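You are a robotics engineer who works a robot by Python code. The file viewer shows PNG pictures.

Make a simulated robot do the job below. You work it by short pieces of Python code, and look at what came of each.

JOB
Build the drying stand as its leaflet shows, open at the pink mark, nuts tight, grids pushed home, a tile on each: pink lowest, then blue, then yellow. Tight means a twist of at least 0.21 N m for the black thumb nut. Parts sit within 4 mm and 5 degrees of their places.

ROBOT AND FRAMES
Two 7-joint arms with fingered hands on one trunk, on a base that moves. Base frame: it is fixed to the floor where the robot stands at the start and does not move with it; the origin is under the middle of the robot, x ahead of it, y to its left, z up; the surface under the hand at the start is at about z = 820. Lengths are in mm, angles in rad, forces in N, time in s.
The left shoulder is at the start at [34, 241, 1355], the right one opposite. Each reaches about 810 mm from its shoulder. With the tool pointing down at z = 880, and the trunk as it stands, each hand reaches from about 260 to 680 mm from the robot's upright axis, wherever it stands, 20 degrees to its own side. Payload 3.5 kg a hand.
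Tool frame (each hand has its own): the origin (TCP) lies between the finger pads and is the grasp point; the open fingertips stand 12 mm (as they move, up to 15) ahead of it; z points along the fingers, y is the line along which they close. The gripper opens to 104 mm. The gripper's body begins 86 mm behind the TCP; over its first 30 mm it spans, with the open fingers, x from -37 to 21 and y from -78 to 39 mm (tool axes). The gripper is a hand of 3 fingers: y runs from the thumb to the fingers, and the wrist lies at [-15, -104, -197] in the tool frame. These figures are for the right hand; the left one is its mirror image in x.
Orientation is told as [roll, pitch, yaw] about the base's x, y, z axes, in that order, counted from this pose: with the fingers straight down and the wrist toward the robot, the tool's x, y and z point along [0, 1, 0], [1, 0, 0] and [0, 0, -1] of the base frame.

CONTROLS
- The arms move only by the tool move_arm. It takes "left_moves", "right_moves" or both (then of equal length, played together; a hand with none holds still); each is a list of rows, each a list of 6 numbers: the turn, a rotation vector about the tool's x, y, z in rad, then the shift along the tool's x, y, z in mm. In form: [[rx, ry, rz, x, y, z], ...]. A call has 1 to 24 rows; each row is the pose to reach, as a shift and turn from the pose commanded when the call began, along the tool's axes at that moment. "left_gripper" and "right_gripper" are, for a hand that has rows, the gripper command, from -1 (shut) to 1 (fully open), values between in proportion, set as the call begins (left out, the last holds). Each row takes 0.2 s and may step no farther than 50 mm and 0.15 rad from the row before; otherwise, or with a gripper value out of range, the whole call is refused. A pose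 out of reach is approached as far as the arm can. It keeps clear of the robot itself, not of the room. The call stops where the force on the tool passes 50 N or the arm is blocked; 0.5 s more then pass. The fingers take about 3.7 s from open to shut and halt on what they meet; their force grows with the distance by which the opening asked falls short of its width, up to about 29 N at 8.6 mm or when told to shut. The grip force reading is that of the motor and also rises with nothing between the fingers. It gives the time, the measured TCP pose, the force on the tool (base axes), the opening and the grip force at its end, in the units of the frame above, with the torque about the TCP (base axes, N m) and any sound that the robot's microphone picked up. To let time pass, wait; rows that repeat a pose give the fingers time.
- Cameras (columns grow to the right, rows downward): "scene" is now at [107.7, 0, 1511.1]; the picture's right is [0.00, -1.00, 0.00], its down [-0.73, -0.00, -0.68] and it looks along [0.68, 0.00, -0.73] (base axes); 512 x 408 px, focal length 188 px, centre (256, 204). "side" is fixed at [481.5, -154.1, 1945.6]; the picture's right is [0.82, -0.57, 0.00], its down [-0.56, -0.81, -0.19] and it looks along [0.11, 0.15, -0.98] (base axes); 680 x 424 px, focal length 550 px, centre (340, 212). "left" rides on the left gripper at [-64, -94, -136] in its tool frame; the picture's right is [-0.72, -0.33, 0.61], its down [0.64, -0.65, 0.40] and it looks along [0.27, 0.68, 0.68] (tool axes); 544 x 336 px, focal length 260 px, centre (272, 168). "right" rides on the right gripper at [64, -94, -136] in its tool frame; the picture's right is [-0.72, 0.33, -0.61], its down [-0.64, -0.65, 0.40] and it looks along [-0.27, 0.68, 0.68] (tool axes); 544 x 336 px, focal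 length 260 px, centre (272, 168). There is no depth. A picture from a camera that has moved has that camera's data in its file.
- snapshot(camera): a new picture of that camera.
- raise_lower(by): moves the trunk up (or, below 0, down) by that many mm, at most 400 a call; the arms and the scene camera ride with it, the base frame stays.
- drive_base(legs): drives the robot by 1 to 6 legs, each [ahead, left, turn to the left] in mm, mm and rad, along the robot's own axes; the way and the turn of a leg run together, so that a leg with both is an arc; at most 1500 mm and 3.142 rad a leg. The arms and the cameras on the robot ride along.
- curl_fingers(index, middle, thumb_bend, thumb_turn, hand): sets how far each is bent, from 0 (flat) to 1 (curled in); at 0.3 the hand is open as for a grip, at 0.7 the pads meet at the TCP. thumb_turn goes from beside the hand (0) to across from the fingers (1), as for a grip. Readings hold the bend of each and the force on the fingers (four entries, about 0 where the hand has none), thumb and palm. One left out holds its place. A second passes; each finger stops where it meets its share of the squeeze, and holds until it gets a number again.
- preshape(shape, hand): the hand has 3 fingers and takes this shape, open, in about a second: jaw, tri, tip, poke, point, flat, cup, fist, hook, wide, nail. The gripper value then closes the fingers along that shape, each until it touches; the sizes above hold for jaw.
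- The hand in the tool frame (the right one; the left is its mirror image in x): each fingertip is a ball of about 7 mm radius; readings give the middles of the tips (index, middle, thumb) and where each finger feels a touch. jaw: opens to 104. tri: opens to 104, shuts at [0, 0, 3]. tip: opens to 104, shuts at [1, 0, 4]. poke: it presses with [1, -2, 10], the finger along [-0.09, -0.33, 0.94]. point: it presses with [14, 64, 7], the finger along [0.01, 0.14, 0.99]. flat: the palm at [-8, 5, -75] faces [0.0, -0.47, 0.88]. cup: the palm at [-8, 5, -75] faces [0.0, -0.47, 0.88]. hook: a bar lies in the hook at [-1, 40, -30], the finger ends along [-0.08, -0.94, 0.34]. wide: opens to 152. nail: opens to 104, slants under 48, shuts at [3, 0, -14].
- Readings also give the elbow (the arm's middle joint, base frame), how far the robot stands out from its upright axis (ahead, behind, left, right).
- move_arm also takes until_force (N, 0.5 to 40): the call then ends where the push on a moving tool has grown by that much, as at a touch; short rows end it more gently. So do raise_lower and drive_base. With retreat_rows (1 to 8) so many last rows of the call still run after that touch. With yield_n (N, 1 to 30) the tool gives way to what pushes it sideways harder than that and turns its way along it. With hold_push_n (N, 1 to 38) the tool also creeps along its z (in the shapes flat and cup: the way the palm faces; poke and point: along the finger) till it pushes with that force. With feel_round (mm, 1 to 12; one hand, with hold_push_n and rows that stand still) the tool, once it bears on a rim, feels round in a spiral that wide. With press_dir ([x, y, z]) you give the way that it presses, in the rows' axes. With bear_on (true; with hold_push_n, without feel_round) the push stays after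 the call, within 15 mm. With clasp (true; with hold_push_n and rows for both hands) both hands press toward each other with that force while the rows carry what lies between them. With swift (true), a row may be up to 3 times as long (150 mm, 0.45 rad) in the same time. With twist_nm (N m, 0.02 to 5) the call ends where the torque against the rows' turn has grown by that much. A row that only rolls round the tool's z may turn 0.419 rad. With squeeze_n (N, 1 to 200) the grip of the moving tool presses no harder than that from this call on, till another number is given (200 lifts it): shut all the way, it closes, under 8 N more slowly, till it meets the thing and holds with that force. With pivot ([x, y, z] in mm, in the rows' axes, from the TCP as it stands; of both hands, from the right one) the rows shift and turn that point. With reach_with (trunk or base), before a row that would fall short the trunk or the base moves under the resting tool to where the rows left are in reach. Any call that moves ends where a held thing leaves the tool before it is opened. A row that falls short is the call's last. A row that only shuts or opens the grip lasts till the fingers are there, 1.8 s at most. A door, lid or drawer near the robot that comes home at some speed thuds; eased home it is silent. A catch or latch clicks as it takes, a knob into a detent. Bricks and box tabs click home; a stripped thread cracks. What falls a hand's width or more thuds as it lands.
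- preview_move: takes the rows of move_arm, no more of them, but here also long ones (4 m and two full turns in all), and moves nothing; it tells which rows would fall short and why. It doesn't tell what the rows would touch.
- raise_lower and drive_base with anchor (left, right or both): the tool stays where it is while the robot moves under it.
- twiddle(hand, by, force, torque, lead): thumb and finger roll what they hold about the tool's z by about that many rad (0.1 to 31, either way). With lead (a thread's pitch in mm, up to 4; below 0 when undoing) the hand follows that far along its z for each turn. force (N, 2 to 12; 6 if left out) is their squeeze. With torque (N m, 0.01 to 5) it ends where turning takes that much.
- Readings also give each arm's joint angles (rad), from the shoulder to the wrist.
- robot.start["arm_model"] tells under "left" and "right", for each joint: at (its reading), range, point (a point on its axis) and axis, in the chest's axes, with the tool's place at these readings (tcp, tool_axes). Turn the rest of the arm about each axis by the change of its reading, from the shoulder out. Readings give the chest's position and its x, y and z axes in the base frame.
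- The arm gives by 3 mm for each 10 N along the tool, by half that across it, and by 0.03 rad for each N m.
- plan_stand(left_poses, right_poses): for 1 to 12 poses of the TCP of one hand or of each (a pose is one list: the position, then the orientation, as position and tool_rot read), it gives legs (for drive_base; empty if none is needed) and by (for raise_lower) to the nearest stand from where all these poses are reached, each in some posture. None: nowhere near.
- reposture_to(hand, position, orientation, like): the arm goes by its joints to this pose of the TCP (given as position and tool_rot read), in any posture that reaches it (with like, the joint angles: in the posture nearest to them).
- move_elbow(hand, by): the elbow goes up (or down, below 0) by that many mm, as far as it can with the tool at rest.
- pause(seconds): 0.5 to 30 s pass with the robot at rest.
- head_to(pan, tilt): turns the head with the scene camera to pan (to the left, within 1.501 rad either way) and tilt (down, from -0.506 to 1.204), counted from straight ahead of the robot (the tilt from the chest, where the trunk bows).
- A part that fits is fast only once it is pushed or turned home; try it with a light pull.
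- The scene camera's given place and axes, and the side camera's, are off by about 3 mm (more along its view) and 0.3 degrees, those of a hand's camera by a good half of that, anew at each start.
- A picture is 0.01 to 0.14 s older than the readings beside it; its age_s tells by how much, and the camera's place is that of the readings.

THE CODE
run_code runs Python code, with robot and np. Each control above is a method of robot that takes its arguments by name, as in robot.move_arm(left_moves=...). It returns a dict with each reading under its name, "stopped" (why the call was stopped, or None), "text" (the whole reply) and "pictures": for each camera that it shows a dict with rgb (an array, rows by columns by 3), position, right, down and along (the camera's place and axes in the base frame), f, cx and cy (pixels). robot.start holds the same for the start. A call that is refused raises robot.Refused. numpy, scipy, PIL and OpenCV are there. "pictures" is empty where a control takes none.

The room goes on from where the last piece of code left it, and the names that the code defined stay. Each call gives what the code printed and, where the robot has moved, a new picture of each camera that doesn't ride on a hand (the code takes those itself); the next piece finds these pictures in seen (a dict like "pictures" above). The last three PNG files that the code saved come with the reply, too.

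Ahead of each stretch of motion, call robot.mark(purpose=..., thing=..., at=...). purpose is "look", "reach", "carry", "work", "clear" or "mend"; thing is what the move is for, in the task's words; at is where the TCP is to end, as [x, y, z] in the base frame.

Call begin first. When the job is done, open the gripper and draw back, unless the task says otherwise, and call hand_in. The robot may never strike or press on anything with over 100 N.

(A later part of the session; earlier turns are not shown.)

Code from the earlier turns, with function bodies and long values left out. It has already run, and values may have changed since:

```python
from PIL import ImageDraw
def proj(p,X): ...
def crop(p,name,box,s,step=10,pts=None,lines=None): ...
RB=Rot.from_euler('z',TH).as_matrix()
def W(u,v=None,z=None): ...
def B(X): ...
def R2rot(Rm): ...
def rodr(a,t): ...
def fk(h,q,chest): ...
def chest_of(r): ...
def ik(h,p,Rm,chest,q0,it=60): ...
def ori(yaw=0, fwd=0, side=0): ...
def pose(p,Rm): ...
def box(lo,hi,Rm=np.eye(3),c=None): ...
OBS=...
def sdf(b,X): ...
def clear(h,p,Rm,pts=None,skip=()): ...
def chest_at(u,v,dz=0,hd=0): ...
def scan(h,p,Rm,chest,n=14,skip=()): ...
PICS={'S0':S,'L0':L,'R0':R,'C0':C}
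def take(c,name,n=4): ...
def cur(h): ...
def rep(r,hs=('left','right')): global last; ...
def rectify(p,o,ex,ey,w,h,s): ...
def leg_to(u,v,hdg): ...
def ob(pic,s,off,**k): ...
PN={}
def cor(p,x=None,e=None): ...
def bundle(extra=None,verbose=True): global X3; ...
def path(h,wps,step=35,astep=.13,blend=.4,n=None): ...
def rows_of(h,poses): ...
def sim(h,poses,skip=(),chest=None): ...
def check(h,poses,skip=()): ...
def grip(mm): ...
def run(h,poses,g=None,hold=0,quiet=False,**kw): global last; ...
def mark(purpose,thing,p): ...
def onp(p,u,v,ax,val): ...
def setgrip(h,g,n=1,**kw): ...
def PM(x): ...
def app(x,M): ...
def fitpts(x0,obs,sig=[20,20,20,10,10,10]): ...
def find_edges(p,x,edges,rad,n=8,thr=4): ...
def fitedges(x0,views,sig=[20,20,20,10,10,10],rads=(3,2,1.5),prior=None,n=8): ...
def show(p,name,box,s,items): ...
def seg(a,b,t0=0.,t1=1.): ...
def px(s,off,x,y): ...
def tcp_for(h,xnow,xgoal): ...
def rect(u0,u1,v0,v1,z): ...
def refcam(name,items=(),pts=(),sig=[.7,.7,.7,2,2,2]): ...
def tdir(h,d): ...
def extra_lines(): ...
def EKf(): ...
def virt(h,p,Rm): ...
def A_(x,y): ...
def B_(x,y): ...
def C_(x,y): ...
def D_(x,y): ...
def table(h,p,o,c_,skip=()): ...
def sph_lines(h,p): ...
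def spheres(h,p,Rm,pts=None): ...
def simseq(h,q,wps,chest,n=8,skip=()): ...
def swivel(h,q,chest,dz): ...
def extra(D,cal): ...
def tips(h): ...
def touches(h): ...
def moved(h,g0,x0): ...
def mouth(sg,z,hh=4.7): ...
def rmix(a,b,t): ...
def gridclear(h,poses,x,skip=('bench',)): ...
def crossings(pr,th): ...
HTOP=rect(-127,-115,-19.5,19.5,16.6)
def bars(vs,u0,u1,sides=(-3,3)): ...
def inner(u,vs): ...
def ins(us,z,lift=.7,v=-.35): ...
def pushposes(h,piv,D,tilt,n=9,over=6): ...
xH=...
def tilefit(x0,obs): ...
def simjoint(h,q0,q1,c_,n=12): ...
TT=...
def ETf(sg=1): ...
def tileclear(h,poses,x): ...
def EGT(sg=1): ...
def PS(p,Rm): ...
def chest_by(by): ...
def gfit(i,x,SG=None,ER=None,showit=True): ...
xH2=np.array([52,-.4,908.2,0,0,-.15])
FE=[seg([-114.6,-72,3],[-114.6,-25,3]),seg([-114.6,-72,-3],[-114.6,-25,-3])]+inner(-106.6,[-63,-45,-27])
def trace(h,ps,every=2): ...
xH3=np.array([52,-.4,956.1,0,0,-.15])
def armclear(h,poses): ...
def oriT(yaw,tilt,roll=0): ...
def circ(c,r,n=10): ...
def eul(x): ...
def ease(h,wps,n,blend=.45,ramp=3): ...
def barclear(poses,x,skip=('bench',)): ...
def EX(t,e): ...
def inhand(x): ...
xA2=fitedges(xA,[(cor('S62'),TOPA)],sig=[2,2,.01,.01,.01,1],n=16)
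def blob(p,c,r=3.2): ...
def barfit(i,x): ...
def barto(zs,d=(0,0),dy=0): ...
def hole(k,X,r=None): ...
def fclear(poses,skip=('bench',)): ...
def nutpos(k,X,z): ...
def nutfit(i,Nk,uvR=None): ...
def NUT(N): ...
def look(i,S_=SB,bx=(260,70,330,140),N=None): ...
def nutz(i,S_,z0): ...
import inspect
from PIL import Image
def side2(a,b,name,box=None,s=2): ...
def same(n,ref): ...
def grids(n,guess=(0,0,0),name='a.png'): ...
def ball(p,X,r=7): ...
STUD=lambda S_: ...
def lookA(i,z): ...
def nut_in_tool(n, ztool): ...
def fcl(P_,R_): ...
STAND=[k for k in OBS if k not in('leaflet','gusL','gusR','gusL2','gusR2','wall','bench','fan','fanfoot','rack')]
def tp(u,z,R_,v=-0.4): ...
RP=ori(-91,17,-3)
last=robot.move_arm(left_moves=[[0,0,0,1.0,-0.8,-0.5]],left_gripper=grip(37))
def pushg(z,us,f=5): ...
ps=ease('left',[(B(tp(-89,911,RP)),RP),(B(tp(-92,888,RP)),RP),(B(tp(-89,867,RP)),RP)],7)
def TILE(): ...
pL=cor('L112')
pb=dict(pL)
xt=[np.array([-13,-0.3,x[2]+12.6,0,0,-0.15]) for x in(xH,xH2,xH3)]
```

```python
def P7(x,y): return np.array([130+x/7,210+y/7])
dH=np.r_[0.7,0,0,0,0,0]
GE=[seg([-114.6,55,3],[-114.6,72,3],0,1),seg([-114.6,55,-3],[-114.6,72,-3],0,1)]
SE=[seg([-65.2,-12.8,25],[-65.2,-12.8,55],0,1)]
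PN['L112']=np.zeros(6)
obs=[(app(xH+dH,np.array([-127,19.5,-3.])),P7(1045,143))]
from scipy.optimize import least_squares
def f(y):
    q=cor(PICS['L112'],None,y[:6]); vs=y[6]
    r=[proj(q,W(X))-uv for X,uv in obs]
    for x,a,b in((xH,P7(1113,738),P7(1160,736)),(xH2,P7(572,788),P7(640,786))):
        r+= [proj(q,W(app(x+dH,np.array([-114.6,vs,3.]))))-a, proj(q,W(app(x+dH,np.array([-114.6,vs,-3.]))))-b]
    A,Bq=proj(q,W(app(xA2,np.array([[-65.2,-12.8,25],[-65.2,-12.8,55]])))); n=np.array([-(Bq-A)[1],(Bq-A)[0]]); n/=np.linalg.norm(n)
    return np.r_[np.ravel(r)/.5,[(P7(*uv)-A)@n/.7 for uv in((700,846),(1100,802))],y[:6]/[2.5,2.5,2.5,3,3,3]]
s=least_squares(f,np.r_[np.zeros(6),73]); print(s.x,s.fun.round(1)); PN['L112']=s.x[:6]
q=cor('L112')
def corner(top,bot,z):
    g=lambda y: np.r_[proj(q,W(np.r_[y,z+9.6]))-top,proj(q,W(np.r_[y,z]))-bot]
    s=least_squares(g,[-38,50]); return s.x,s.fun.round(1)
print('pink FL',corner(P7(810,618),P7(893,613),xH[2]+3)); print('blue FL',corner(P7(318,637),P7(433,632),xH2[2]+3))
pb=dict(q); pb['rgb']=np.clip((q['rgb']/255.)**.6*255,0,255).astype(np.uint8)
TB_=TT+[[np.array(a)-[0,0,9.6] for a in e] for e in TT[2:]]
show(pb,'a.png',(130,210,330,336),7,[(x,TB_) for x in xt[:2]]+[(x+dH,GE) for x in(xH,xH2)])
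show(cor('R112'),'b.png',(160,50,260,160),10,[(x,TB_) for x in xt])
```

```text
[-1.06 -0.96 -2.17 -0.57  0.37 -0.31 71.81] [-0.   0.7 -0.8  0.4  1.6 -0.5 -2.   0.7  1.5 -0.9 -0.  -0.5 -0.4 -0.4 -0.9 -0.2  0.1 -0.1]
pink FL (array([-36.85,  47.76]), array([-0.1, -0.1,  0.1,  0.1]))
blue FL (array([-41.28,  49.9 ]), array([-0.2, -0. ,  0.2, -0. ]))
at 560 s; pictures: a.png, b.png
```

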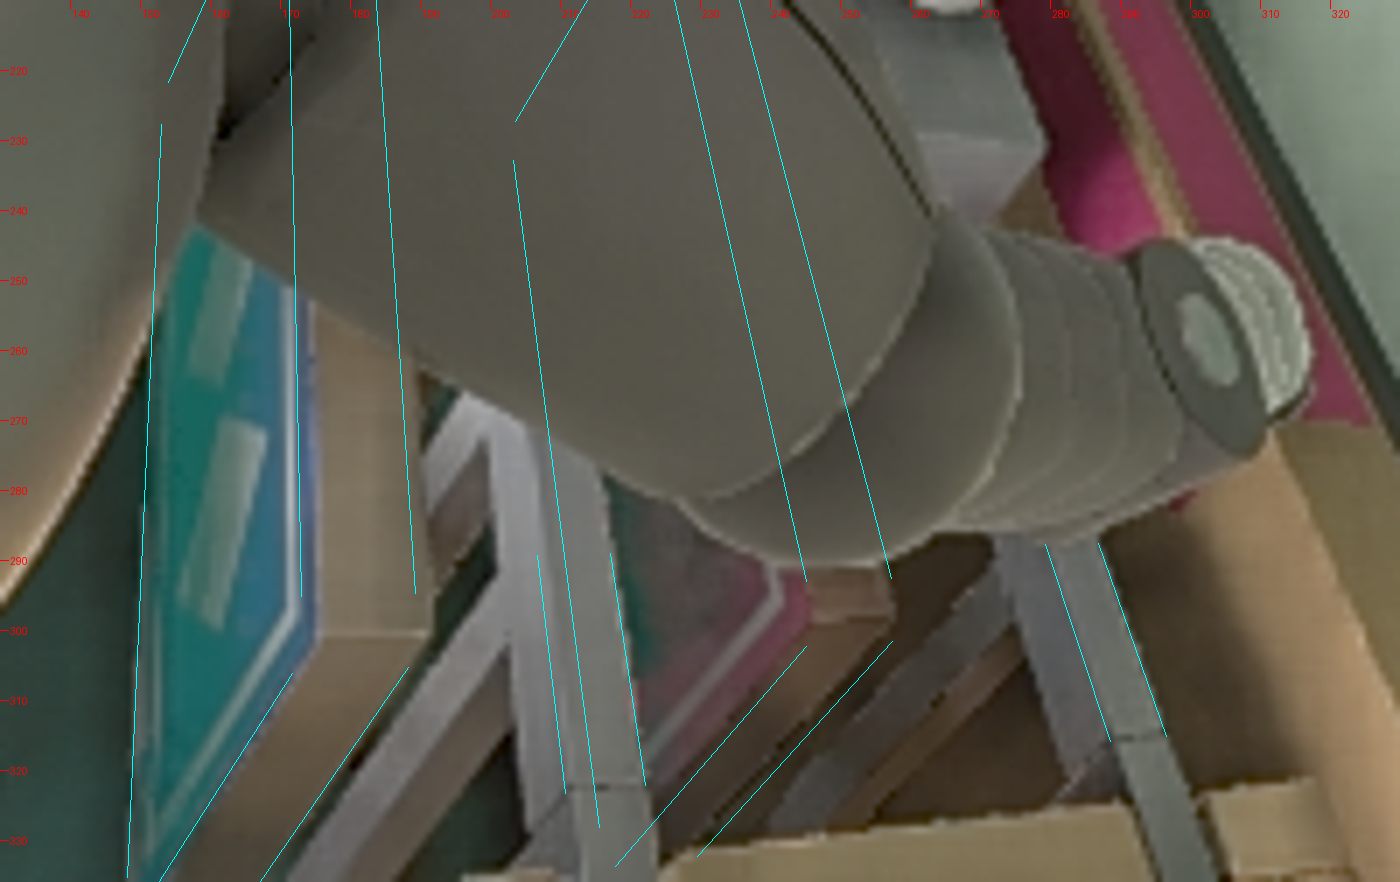

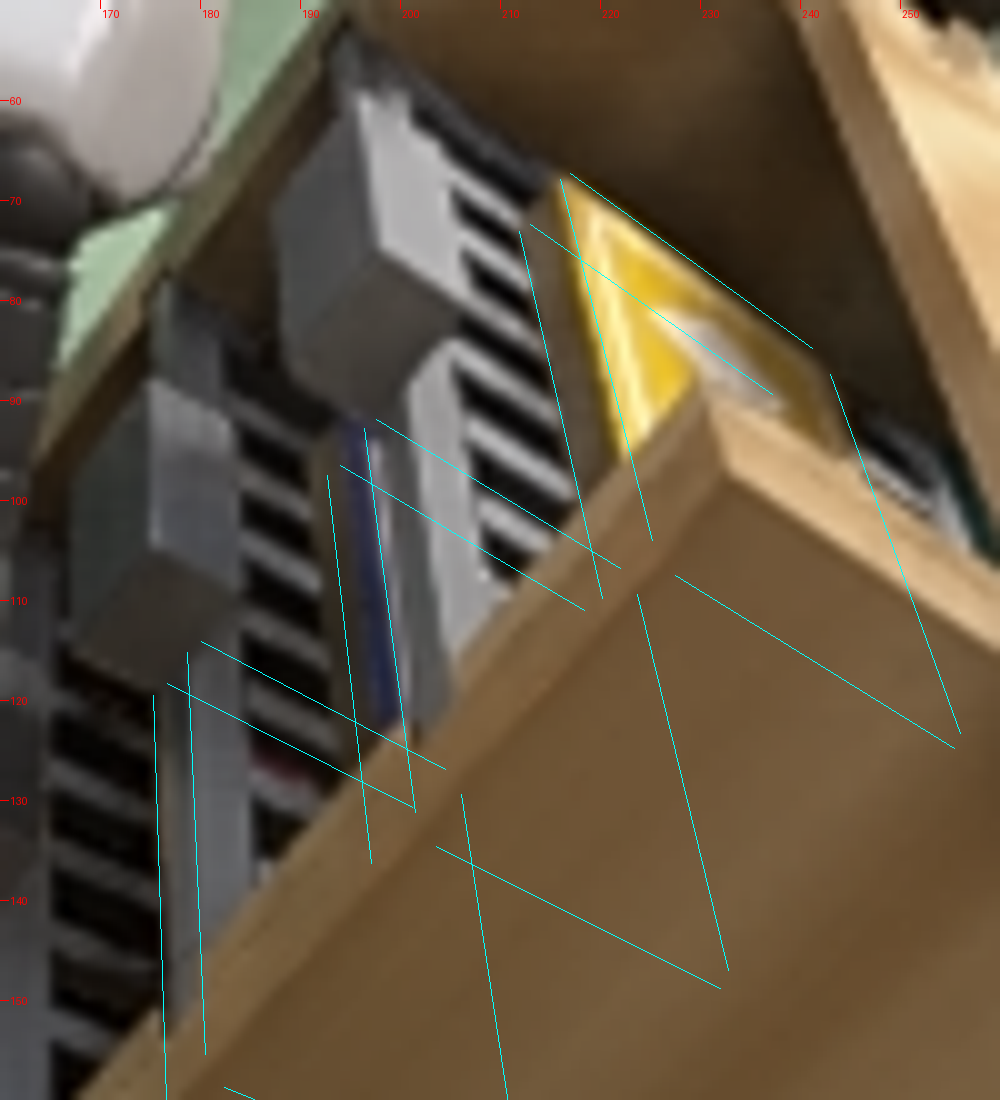

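```python
print([k for k in PICS])
import os; print(sorted(os.listdir('.')))
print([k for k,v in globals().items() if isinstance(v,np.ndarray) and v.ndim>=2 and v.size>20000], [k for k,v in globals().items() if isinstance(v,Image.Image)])
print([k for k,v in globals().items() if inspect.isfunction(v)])
```

```text
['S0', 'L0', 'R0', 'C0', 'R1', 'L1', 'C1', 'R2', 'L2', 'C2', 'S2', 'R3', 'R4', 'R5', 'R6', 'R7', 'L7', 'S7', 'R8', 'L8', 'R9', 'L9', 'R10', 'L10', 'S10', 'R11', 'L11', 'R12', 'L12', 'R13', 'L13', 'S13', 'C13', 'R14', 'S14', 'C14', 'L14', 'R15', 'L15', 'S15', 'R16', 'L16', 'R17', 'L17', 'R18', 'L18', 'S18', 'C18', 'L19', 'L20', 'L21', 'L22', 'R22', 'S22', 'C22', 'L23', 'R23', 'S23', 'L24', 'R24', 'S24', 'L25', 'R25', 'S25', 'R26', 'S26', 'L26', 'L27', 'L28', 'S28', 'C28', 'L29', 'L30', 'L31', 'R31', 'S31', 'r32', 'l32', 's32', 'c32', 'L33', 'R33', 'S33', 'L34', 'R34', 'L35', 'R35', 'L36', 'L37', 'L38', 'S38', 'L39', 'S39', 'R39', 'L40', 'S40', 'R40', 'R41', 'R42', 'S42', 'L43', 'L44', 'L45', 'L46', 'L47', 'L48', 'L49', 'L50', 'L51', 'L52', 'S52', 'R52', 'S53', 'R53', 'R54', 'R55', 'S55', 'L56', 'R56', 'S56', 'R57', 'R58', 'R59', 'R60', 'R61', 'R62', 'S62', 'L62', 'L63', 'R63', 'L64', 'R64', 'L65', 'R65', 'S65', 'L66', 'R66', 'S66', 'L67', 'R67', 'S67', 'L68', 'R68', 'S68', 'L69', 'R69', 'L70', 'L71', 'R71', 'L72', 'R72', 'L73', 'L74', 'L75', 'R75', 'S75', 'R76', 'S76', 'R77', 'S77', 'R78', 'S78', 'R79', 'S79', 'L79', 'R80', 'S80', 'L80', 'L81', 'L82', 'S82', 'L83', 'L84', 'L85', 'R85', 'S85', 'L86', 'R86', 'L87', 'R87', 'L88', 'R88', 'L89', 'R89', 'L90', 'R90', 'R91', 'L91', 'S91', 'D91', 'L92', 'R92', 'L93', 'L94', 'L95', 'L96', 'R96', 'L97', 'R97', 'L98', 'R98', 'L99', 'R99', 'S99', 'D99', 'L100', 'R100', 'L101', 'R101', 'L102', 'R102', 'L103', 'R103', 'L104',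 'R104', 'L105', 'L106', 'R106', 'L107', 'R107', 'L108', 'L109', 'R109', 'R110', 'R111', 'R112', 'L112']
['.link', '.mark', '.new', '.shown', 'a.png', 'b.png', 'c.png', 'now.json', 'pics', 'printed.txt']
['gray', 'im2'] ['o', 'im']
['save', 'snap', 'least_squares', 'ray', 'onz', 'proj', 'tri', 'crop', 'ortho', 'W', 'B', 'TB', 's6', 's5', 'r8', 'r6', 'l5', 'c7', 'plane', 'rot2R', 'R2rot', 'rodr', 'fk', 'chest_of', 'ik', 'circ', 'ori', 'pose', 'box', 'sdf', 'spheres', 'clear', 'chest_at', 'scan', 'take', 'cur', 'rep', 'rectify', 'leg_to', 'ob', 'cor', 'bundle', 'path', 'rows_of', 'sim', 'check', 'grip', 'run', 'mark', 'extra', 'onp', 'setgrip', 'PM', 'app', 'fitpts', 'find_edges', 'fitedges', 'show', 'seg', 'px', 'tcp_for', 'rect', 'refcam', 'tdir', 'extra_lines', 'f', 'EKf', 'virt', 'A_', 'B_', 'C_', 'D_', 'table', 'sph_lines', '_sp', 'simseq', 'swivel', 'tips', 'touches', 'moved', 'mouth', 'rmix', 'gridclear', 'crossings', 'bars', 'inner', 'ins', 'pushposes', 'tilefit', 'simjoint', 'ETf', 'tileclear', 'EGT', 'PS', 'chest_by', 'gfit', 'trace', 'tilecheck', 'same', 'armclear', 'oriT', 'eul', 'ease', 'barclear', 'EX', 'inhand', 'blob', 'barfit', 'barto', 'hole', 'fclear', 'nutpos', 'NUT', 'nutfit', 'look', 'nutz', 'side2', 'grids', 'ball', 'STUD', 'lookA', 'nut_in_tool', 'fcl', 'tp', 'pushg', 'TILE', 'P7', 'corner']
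at 560 s; pictures: none, as the robot has not moved
```

```python
c0,Rl,hs=OBS['leaflet']
sc=[]
for k,p in PICS.items():
    if not isinstance(p,dict) or 'position' not in p: continue
    d=W(c0)-p['position']; n=RB@Rl[:,2]; z=d@p['along']
    if z>50 and d@n<0:
        uv=proj(p,W(c0))
        if 0<uv[0]<p['rgb'].shape[1] and 0<uv[1]<p['rgb'].shape[0]: sc.append((round(p['f']/z,2),k,round(float(-d@n/np.linalg.norm(d)),2)))
print(sorted(sc)[::-1][:12])
```

```text
[(np.float64(0.57), 's32', 0.4), (np.float64(0.57), 'S85', 0.4), (np.float64(0.57), 'S82', 0.4), (np.float64(0.57), 'S80', 0.4), (np.float64(0.57), 'S79', 0.4), (np.float64(0.57), 'S78', 0.4), (np.float64(0.57), 'S77', 0.4), (np.float64(0.57), 'S76', 0.4), (np.float64(0.57), 'S75', 0.4), (np.float64(0.57), 'S7', 0.4), (np.float64(0.57), 'S68', 0.4), (np.float64(0.57), 'S67', 0.4)]
at 560 s; pictures: none, as the robot has not moved
```

```python
print(sorted([(round(a*c,2),k,a) for a,k,c in sc if PICS[k].get('cam')!='side' and k[0] not in 'sD'])[::-1][:10])
ex=-Rl[:,1]; ey=-Rl[:,0]; o=c0+Rl[:,0]*151+Rl[:,1]*212+Rl[:,2]*2
take('scene','C113',16); take('side','D113',16)
Image.fromarray(rectify(cor('C113'),o,ex,ey,424,302,4)).save('a.png')
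Image.fromarray(rectify(cor('D113'),o,ex,ey,424,302,4)).save('b.png')
```

```text
[(np.float64(0.29), 'S99', np.float64(0.47)), (np.float64(0.29), 'S91', np.float64(0.47)), (np.float64(0.26), 'C0', np.float64(0.33)), (np.float64(0.23), 'c32', np.float64(0.37)), (np.float64(0.23), 'C28', np.float64(0.37)), (np.float64(0.23), 'C22', np.float64(0.37)), (np.float64(0.23), 'C2', np.float64(0.37)), (np.float64(0.23), 'C18', np.float64(0.37)), (np.float64(0.23), 'C14', np.float64(0.37)), (np.float64(0.23), 'C13', np.float64(0.37))]
at 560 s; pictures: a.png, b.png
```

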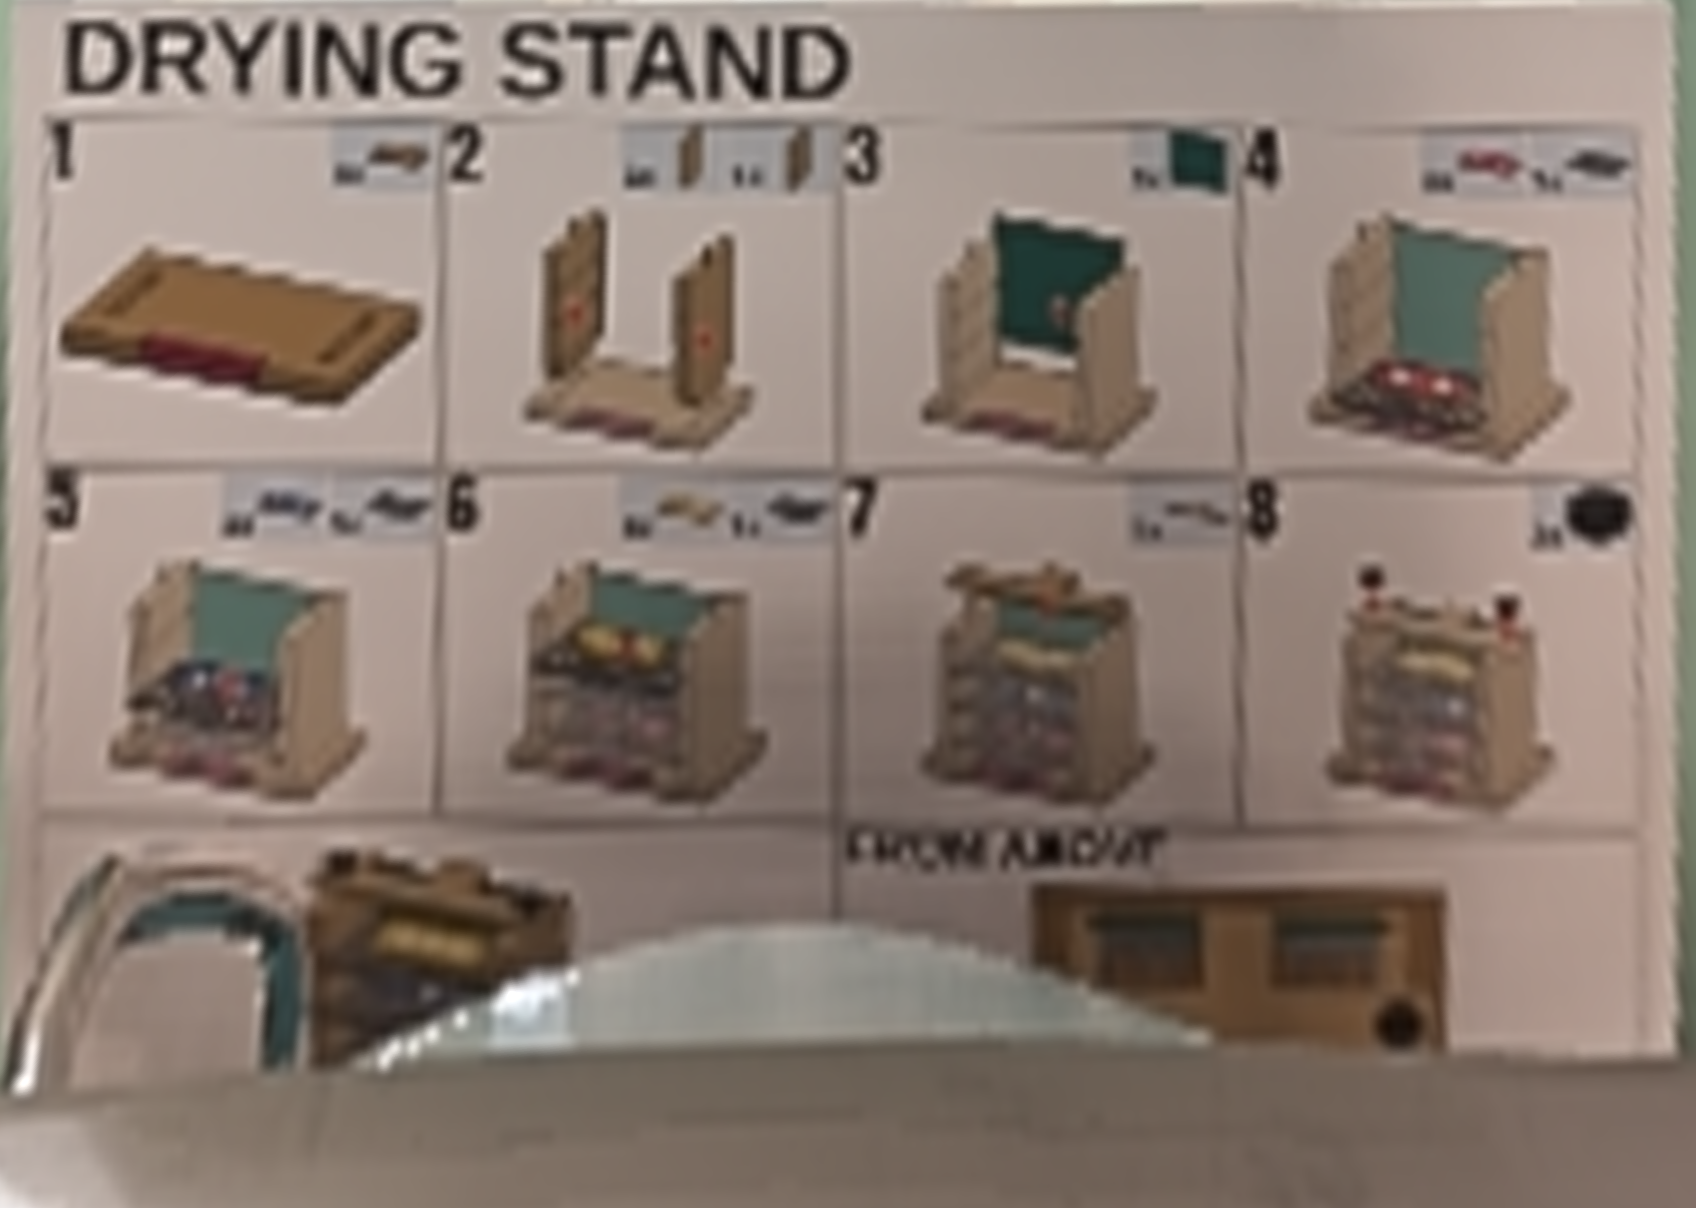

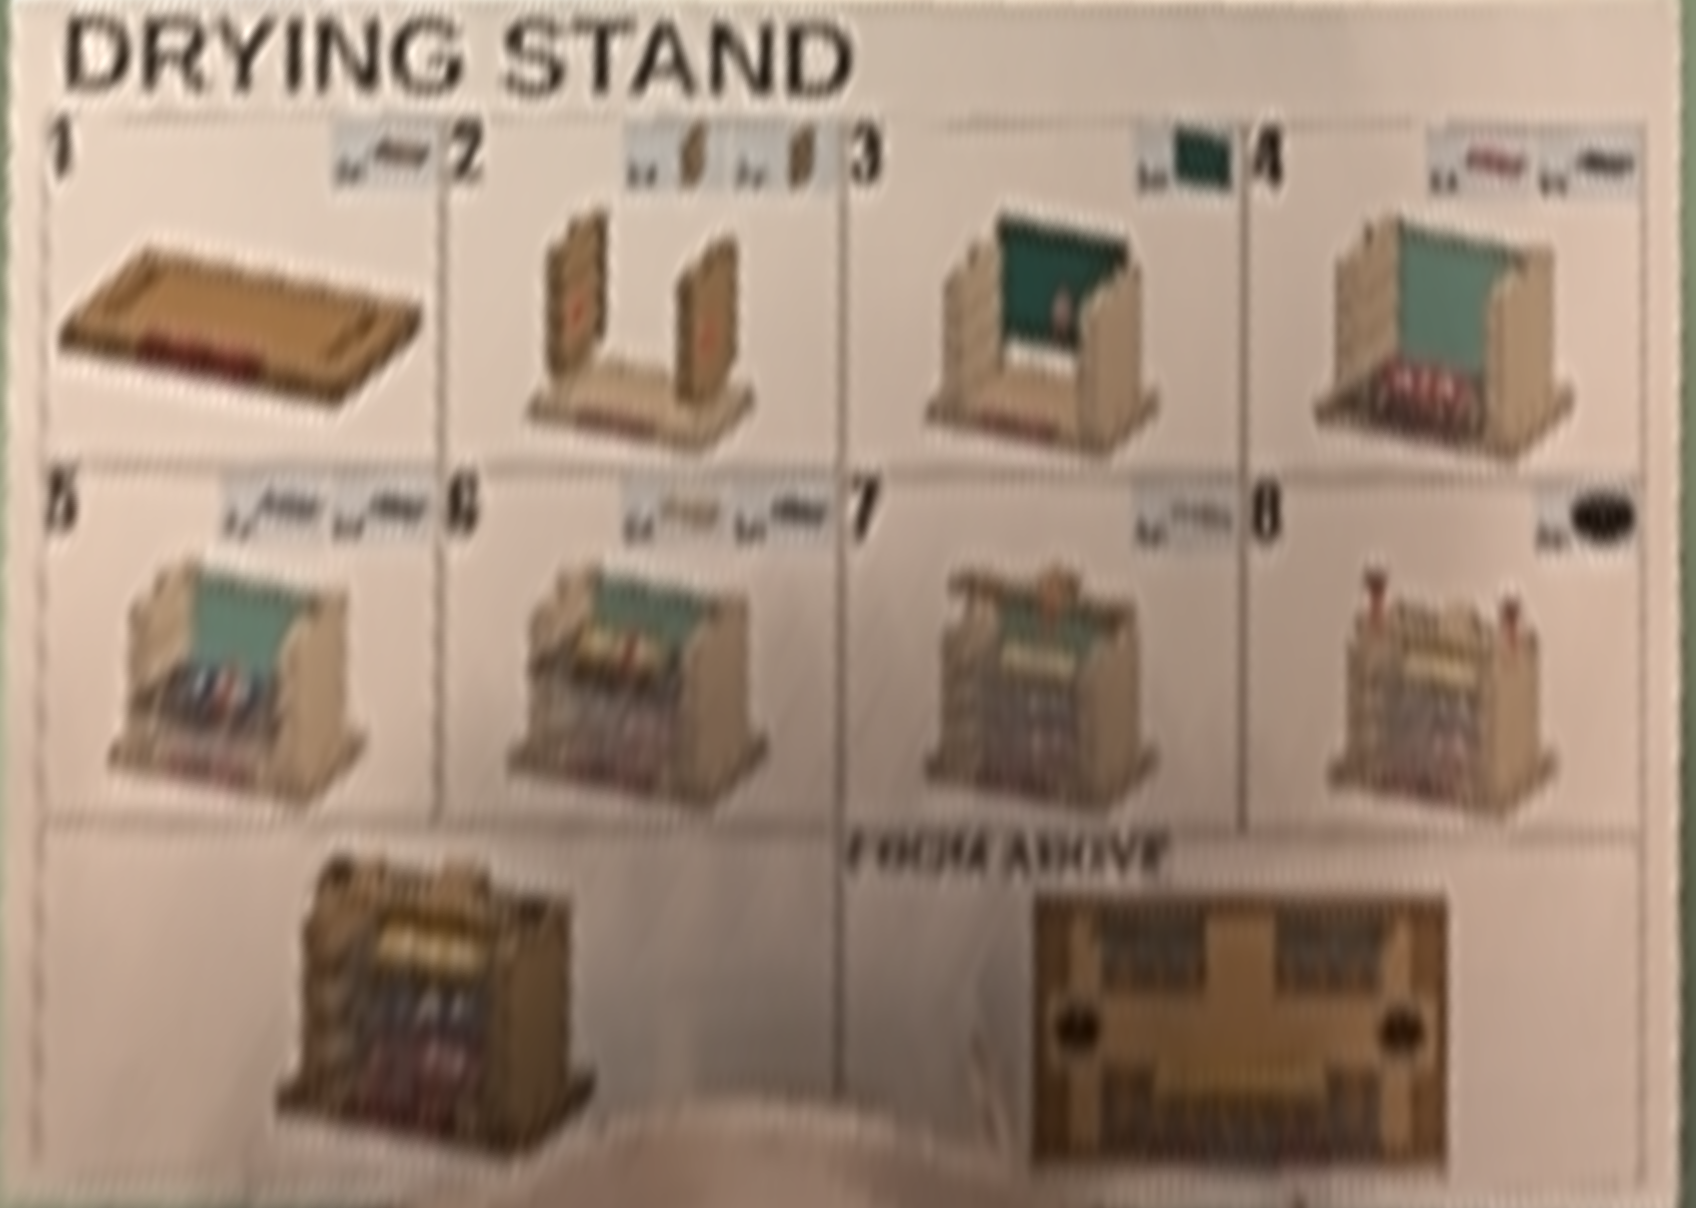

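```python
take('right','R113',24); same('R113','R75'); PN['R113']=PN['R110']
def strip(n,z,du=0,s=10,g=.6):
    im=rectify(cor(n),[-25+du,60,z],[0,-1,0],[-1,0,0],140,50,s); im=Image.fromarray(np.clip((im/255.)**g*255,0,255).astype(np.uint8)); d=ImageDraw.Draw(im)
    for u in range(-70,-25,5):
        y=(-25-u)*s; d.line([(0,y),(15,y)],fill='red'); d.text((18,y-5),str(u),fill='red'); d.line([(700,y),(710,y)],fill='red'); d.line([(1000,y),(1010,y)],fill='red')
    return im
ims=[strip('R113',xH3[2]+3-1.0),strip('R113',xH2[2]+3-1.3),strip('R113',xH2[2]+12.6-1.3)]
o_=Image.new('RGB',(1400,1500))
for i,im in enumerate(ims): o_.paste(im,(0,500*i))
o_.save('a.png')
take('left','L113',16)
for k in('position','right','down','along'): PICS['L113'][k]=PICS['L112'][k]
PN['L113']=PN['L112']
def strip2(n,z,du=0,s=10,g=.6):
    im=rectify(cor(n),[-15+du,85,z],[0,-1,0],[-1,0,0],70,60,s); im=Image.fromarray(np.clip((im/255.)**g*255,0,255).astype(np.uint8)); d=ImageDraw.Draw(im)
    for u in range(-70,-15,5):
        y=(-15-u)*s; d.line([(0,y),(15,y)],fill='red'); d.text((18,y-5),str(u),fill='red'); d.line([(400,y),(410,y)],fill='red')
    for v in range(20,85,10): x=(85-v)*s; d.line([(x,0),(x,10)],fill='red'); d.text((x+2,10),str(v),fill='red')
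    return im
ims=[strip2('L113',xH2[2]+3),strip2('L113',xH[2]+3),strip2('L109',xH3[2]+3,-12.5),strip2('L109',xH2[2]+3,-7)]
o_=Image.new('RGB',(1400,1200))
for i,im in enumerate(ims): o_.paste(im,(700*(i%2),600*(i//2)))
o_.save('b.png')
```

```text
shift [[-3.99, -18.59], [0.47, 0.19], [-0.06, -0.05], [0.02, 0.11]]
at 560 s; pictures: a.png, b.png
```

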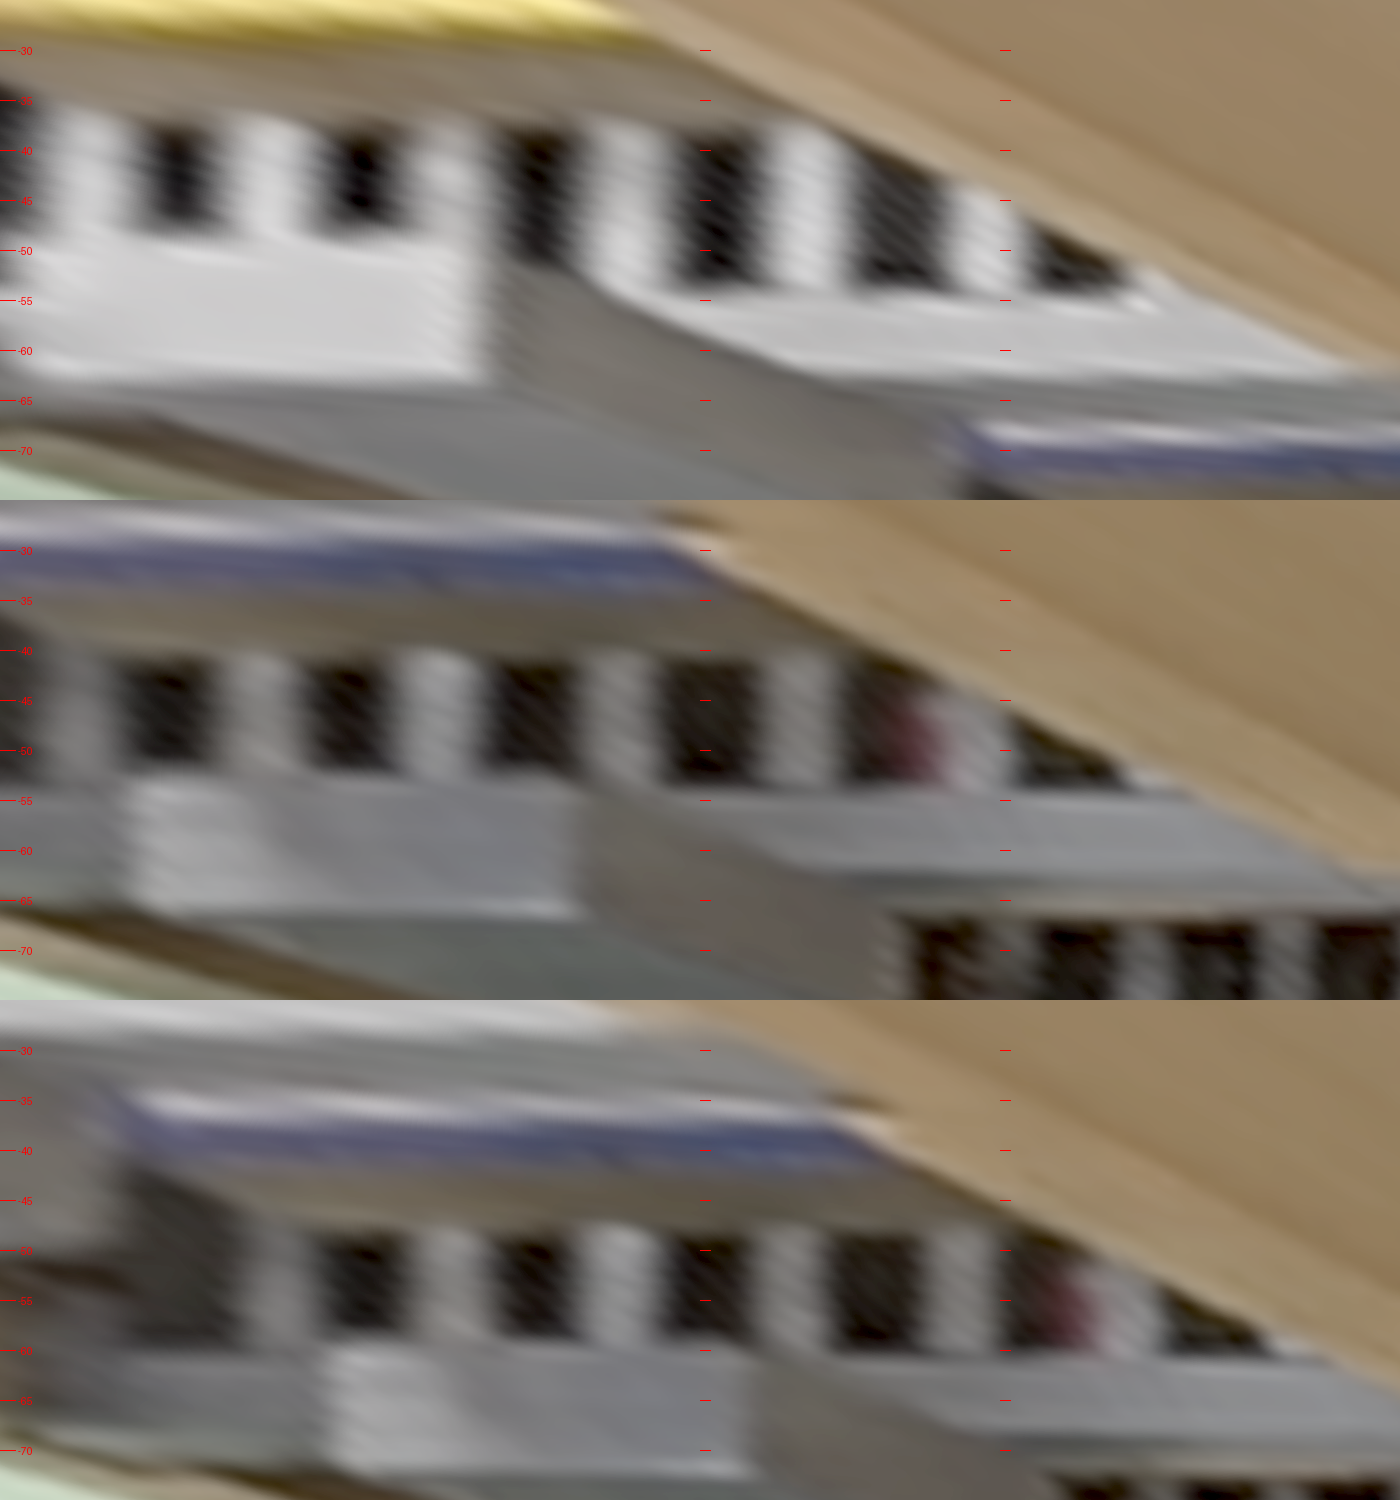

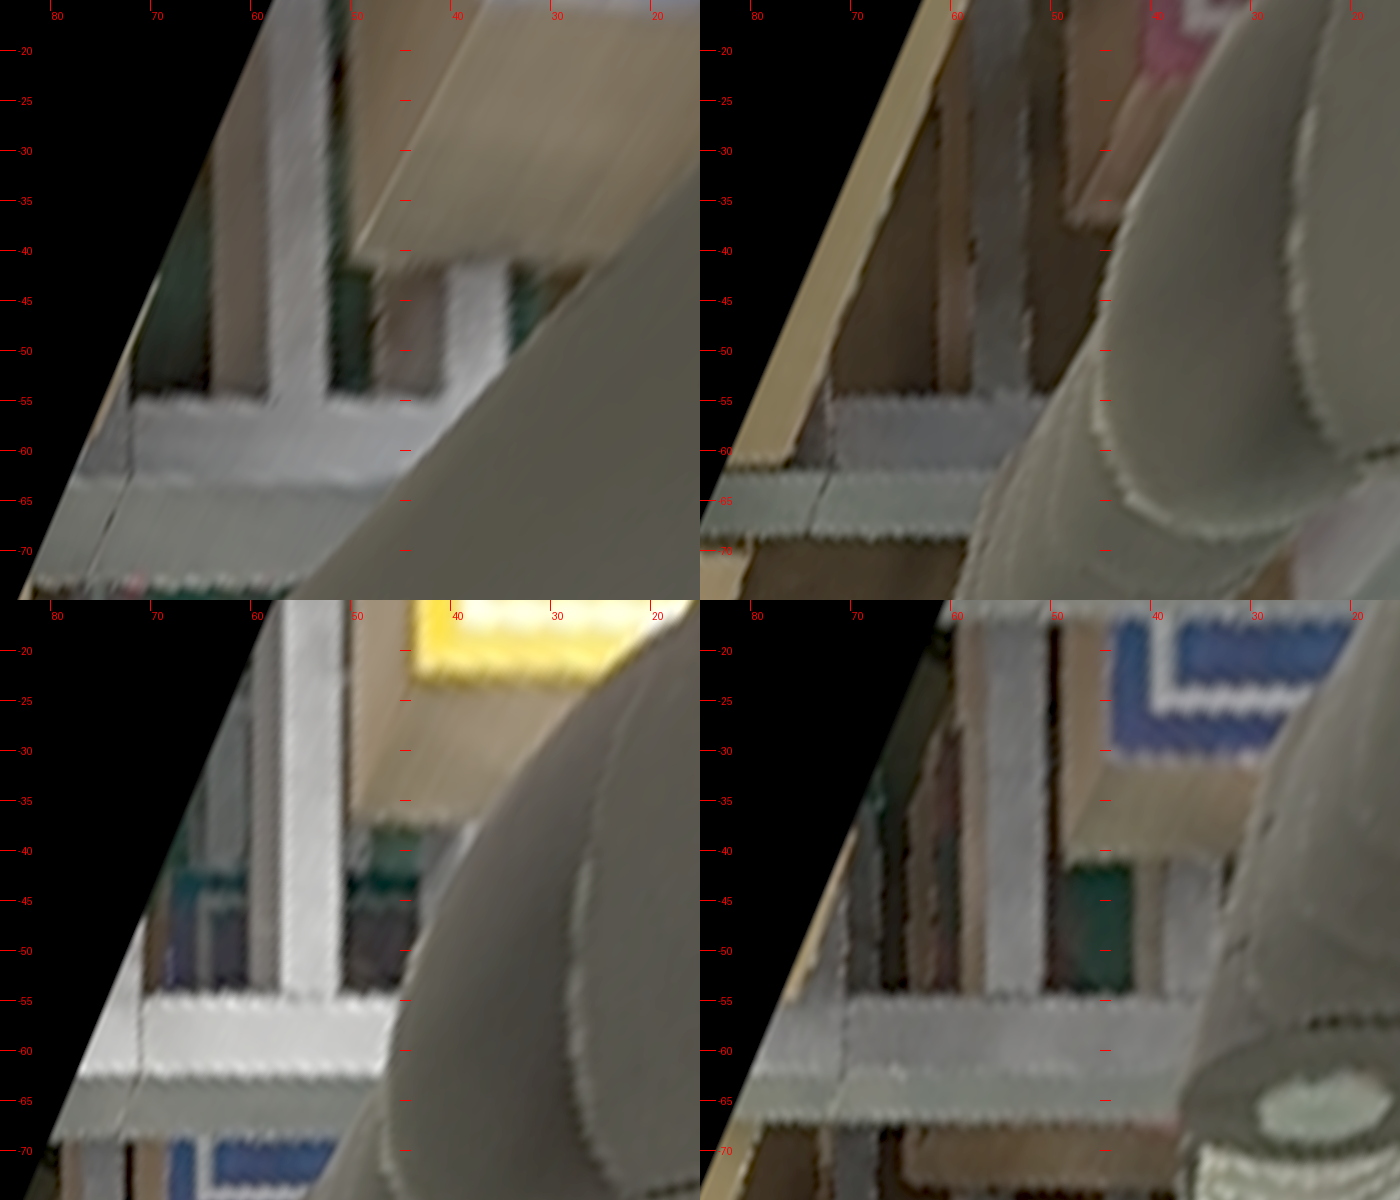

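```python
def caps(a,b,ra,rb,n=4): return [np.r_[np.array(a)+(np.array(b)-np.array(a))*t,ra+(rb-ra)*t] for t in np.linspace(0,1,n)]
tM=np.array([9,35.5,4.]); tT=np.array([0,-36.5,3.])
FN=np.array(caps(tM,[9.5,44,-11],7,8)+caps([9.5,44,-11],[10,54,-36],8,9.5)+caps([10,54,-36],[14,28,-84],9.5,12)+caps([-8,28,-84],[-8,32,-28],11,9.5)+caps([-8,32,-28],[-8,7,-31],9,8)+caps([-8,7,-31],[-8,-4.6,-47],8,7)+caps(tT,[0,-49,-13],7.5,9.5)+caps([0,-49,-13],[0,-52,-45],9.5,13)+caps([0,-52,-45],[0,-30,-75],15,22))
def fcn(P_,R_,skip=()): return sorted((round(float((sdf(b,B(FN[:,:3]@R_.T+P_))-FN[:,3]).min()),1),k) for k,b in OBS.items() if k not in skip)[:3]
def np_(u,z,R_,v=-1): return W(np.array([u,v,z]))-R_@((tM+tT)/2)
c_=chest_of(last); q0=np.array(last['left_joint angles'])
for fwd in (44,48,52,56):
    R_=ori(-97,fwd,0); q=q0.copy(); print('fwd',fwd,'tips',B(np_(-48,921,R_)+R_@tM).round(1),B(np_(-48,921,R_)+R_@tT).round(1))
    for u,z in((-88,940),(-70,930),(-52,921),(-44,921)):
        P_=np_(u,z,R_); q,e,pts=ik('left',P_,R_,c_,q)
        print('  ',u,z,clear('left',P_,R_,pts,skip=STAND),fcn(P_,R_,('tile2',)),round(e,1),q.round(2),B(pts[3]).round())
```

```text
fwd 44 tips [-47.6 -37.3 920.7] [-48.4  35.3 921.3]
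   -88 940 (8, 'leaflet', 'wrist') [(16.5, 'hand3'), (17.9, 'hand2'), (21.3, 'grid3')] 0.0 [ 1.18  0.47 -1.66  1.94  0.36 -0.81 -0.1 ] [-248.  374. 1147.]
   -70 930 (18, 'leaflet', 'fore') [(8.7, 'hand2'), (11.0, 'grid3'), (12.5, 'grid2')] 0.0 [ 1.19  0.45 -1.67  1.86  0.38 -0.74 -0.13] [-246.  370. 1147.]
   -52 921 (25, 'leaflet', 'fore') [(2.2, 'grid2'), (2.8, 'grid3'), (5.5, 'hand2')] 0.0 [ 1.2   0.43 -1.68  1.77  0.41 -0.68 -0.15] [-243.  364. 1148.]
   -44 921 (30, 'leaflet', 'fore') [(-4.4, 'grid3'), (1.1, 'hand2'), (2.2, 'grid2')] 0.0 [ 1.21  0.42 -1.69  1.74  0.43 -0.66 -0.17] [-241.  362. 1151.]
fwd 48 tips [-47.6 -37.3 920.7] [-48.4  35.3 921.3]
   -88 940 (-4, 'leaflet', 'wrist') [(16.5, 'hand3'), (17.9, 'hand2'), (21.3, 'grid3')] 0.0 [ 1.13  0.47 -1.65  1.96  0.24 -0.83 -0.09] [-255.  375. 1135.]
   -70 930 (6, 'leaflet', 'fore') [(8.7, 'hand2'), (12.1, 'grid3'), (12.5, 'grid2')] 0.0 [ 1.14  0.45 -1.65  1.88  0.26 -0.77 -0.11] [-253.  371. 1135.]
   -52 921 (13, 'leaflet', 'fore') [(2.2, 'grid2'), (4.6, 'grid3'), (4.8, 'hand2')] 0.0 [ 1.15  0.44 -1.66  1.79  0.28 -0.7  -0.13] [-250.  366. 1136.]
   -44 921 (18, 'leaflet', 'fore') [(-1.8, 'grid3'), (-0.7, 'hand2'), (2.2, 'grid2')] 0.0 [ 1.16  0.43 -1.66  1.76  0.3  -0.68 -0.14] [-248.  363. 1139.]
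fwd 52 tips [-47.6 -37.3 920.8] [-48.4  35.3 921.2]
   -88 940 (-16, 'leaflet', 'fore') [(16.5, 'hand3'), (17.9, 'hand2'), (21.3, 'grid3')] 0.0 [ 1.08  0.47 -1.64  1.97  0.12 -0.85 -0.09] [-263.  376. 1123.]
   -70 930 (-6, 'leaflet', 'fore') [(8.7, 'hand2'), (12.5, 'grid2'), (13.1, 'grid3')] 0.0 [ 1.09  0.46 -1.64  1.89  0.13 -0.78 -0.1 ] [-261.  372. 1123.]
   -52 921 (2, 'leaflet', 'fore') [(2.2, 'grid2'), (4.5, 'hand2'), (6.5, 'grid3')] 0.0 [ 1.1   0.44 -1.64  1.8   0.15 -0.72 -0.11] [-258.  367. 1124.]
   -44 921 (7, 'leaflet', 'fore') [(-2.0, 'hand2'), (0.7, 'grid3'), (2.2, 'grid2')] 0.0 [ 1.11  0.43 -1.65  1.78  0.17 -0.69 -0.12] [-255.  365. 1127.]
fwd 56 tips [-47.5 -37.3 920.8] [-48.5  35.3 921.2]
   -88 940 (-27, 'leaflet', 'fore') [(16.5, 'hand3'), (17.9, 'hand2'), (21.2, 'grid3')] 0.0 [ 1.03  0.47 -1.63  1.98  0.   -0.86 -0.09] [-271.  376. 1111.]
   -70 930 (-15, 'leaflet', 'fore') [(8.6, 'hand2'), (12.6, 'grid2'), (13.9, 'grid3')] 0.0 [ 1.04  0.46 -1.63  1.9   0.01 -0.79 -0.09] [-269.  372. 1112.]
   -52 921 (-6, 'leaflet', 'fore') [(2.2, 'grid2'), (4.4, 'hand2'), (8.4, 'grid3')] 0.0 [ 1.05  0.44 -1.63  1.81  0.03 -0.73 -0.1 ] [-266.  367. 1113.]
   -44 921 (-2, 'leaflet', 'fore') [(-2.8, 'hand2'), (2.2, 'grid2'), (3.3, 'grid3')] 0.0 [ 1.06  0.44 -1.63  1.78  0.04 -0.7  -0.1 ] [-263.  366. 1115.]
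at 560 s; pictures: none, as the robot has not moved
```

```python
def fing(d):
    tM=np.array([9,26+d,4.]); tT=np.array([0,-27-d,3.])
    M=[tM,[9.5,35+d,-11],[10,47+.75*d,-35],[14,28,-84]]; T=[tT,[0,-40-d,-13],[0,-47-.6*d,-45],[0,-30,-75]]
    return np.array(caps(M[0],M[1],7,8,2)+caps(M[2],M[3],9.5,12,3)+caps(T[0],T[1],7.5,9.5,2)+caps(T[2],T[3],14,22,2))
def ov(n,nl,name,box,s):
    P_,R_=PICS[nl]['tcp']; p=cor(n); pb=dict(p); pb['rgb']=np.clip((p['rgb']/255.)**.65*255,0,255).astype(np.uint8)
    crop(pb,name,box,s,10,lines=sum([ball(p,B(P_+R_@a[:3]),a[3]) for a in fing(0)],[]))
ov('R104','L104','a.png',(230,0,400,150),8)
ov('R111','L112','b.png',(100,0,260,150),7) if False else ov('R112','L112','b.png',(90,0,250,160),7)
ov('L112','L112','c.png',(130,90,340,320),5)
```

```text
at 560 s; pictures: a.png, b.png, c.png
```

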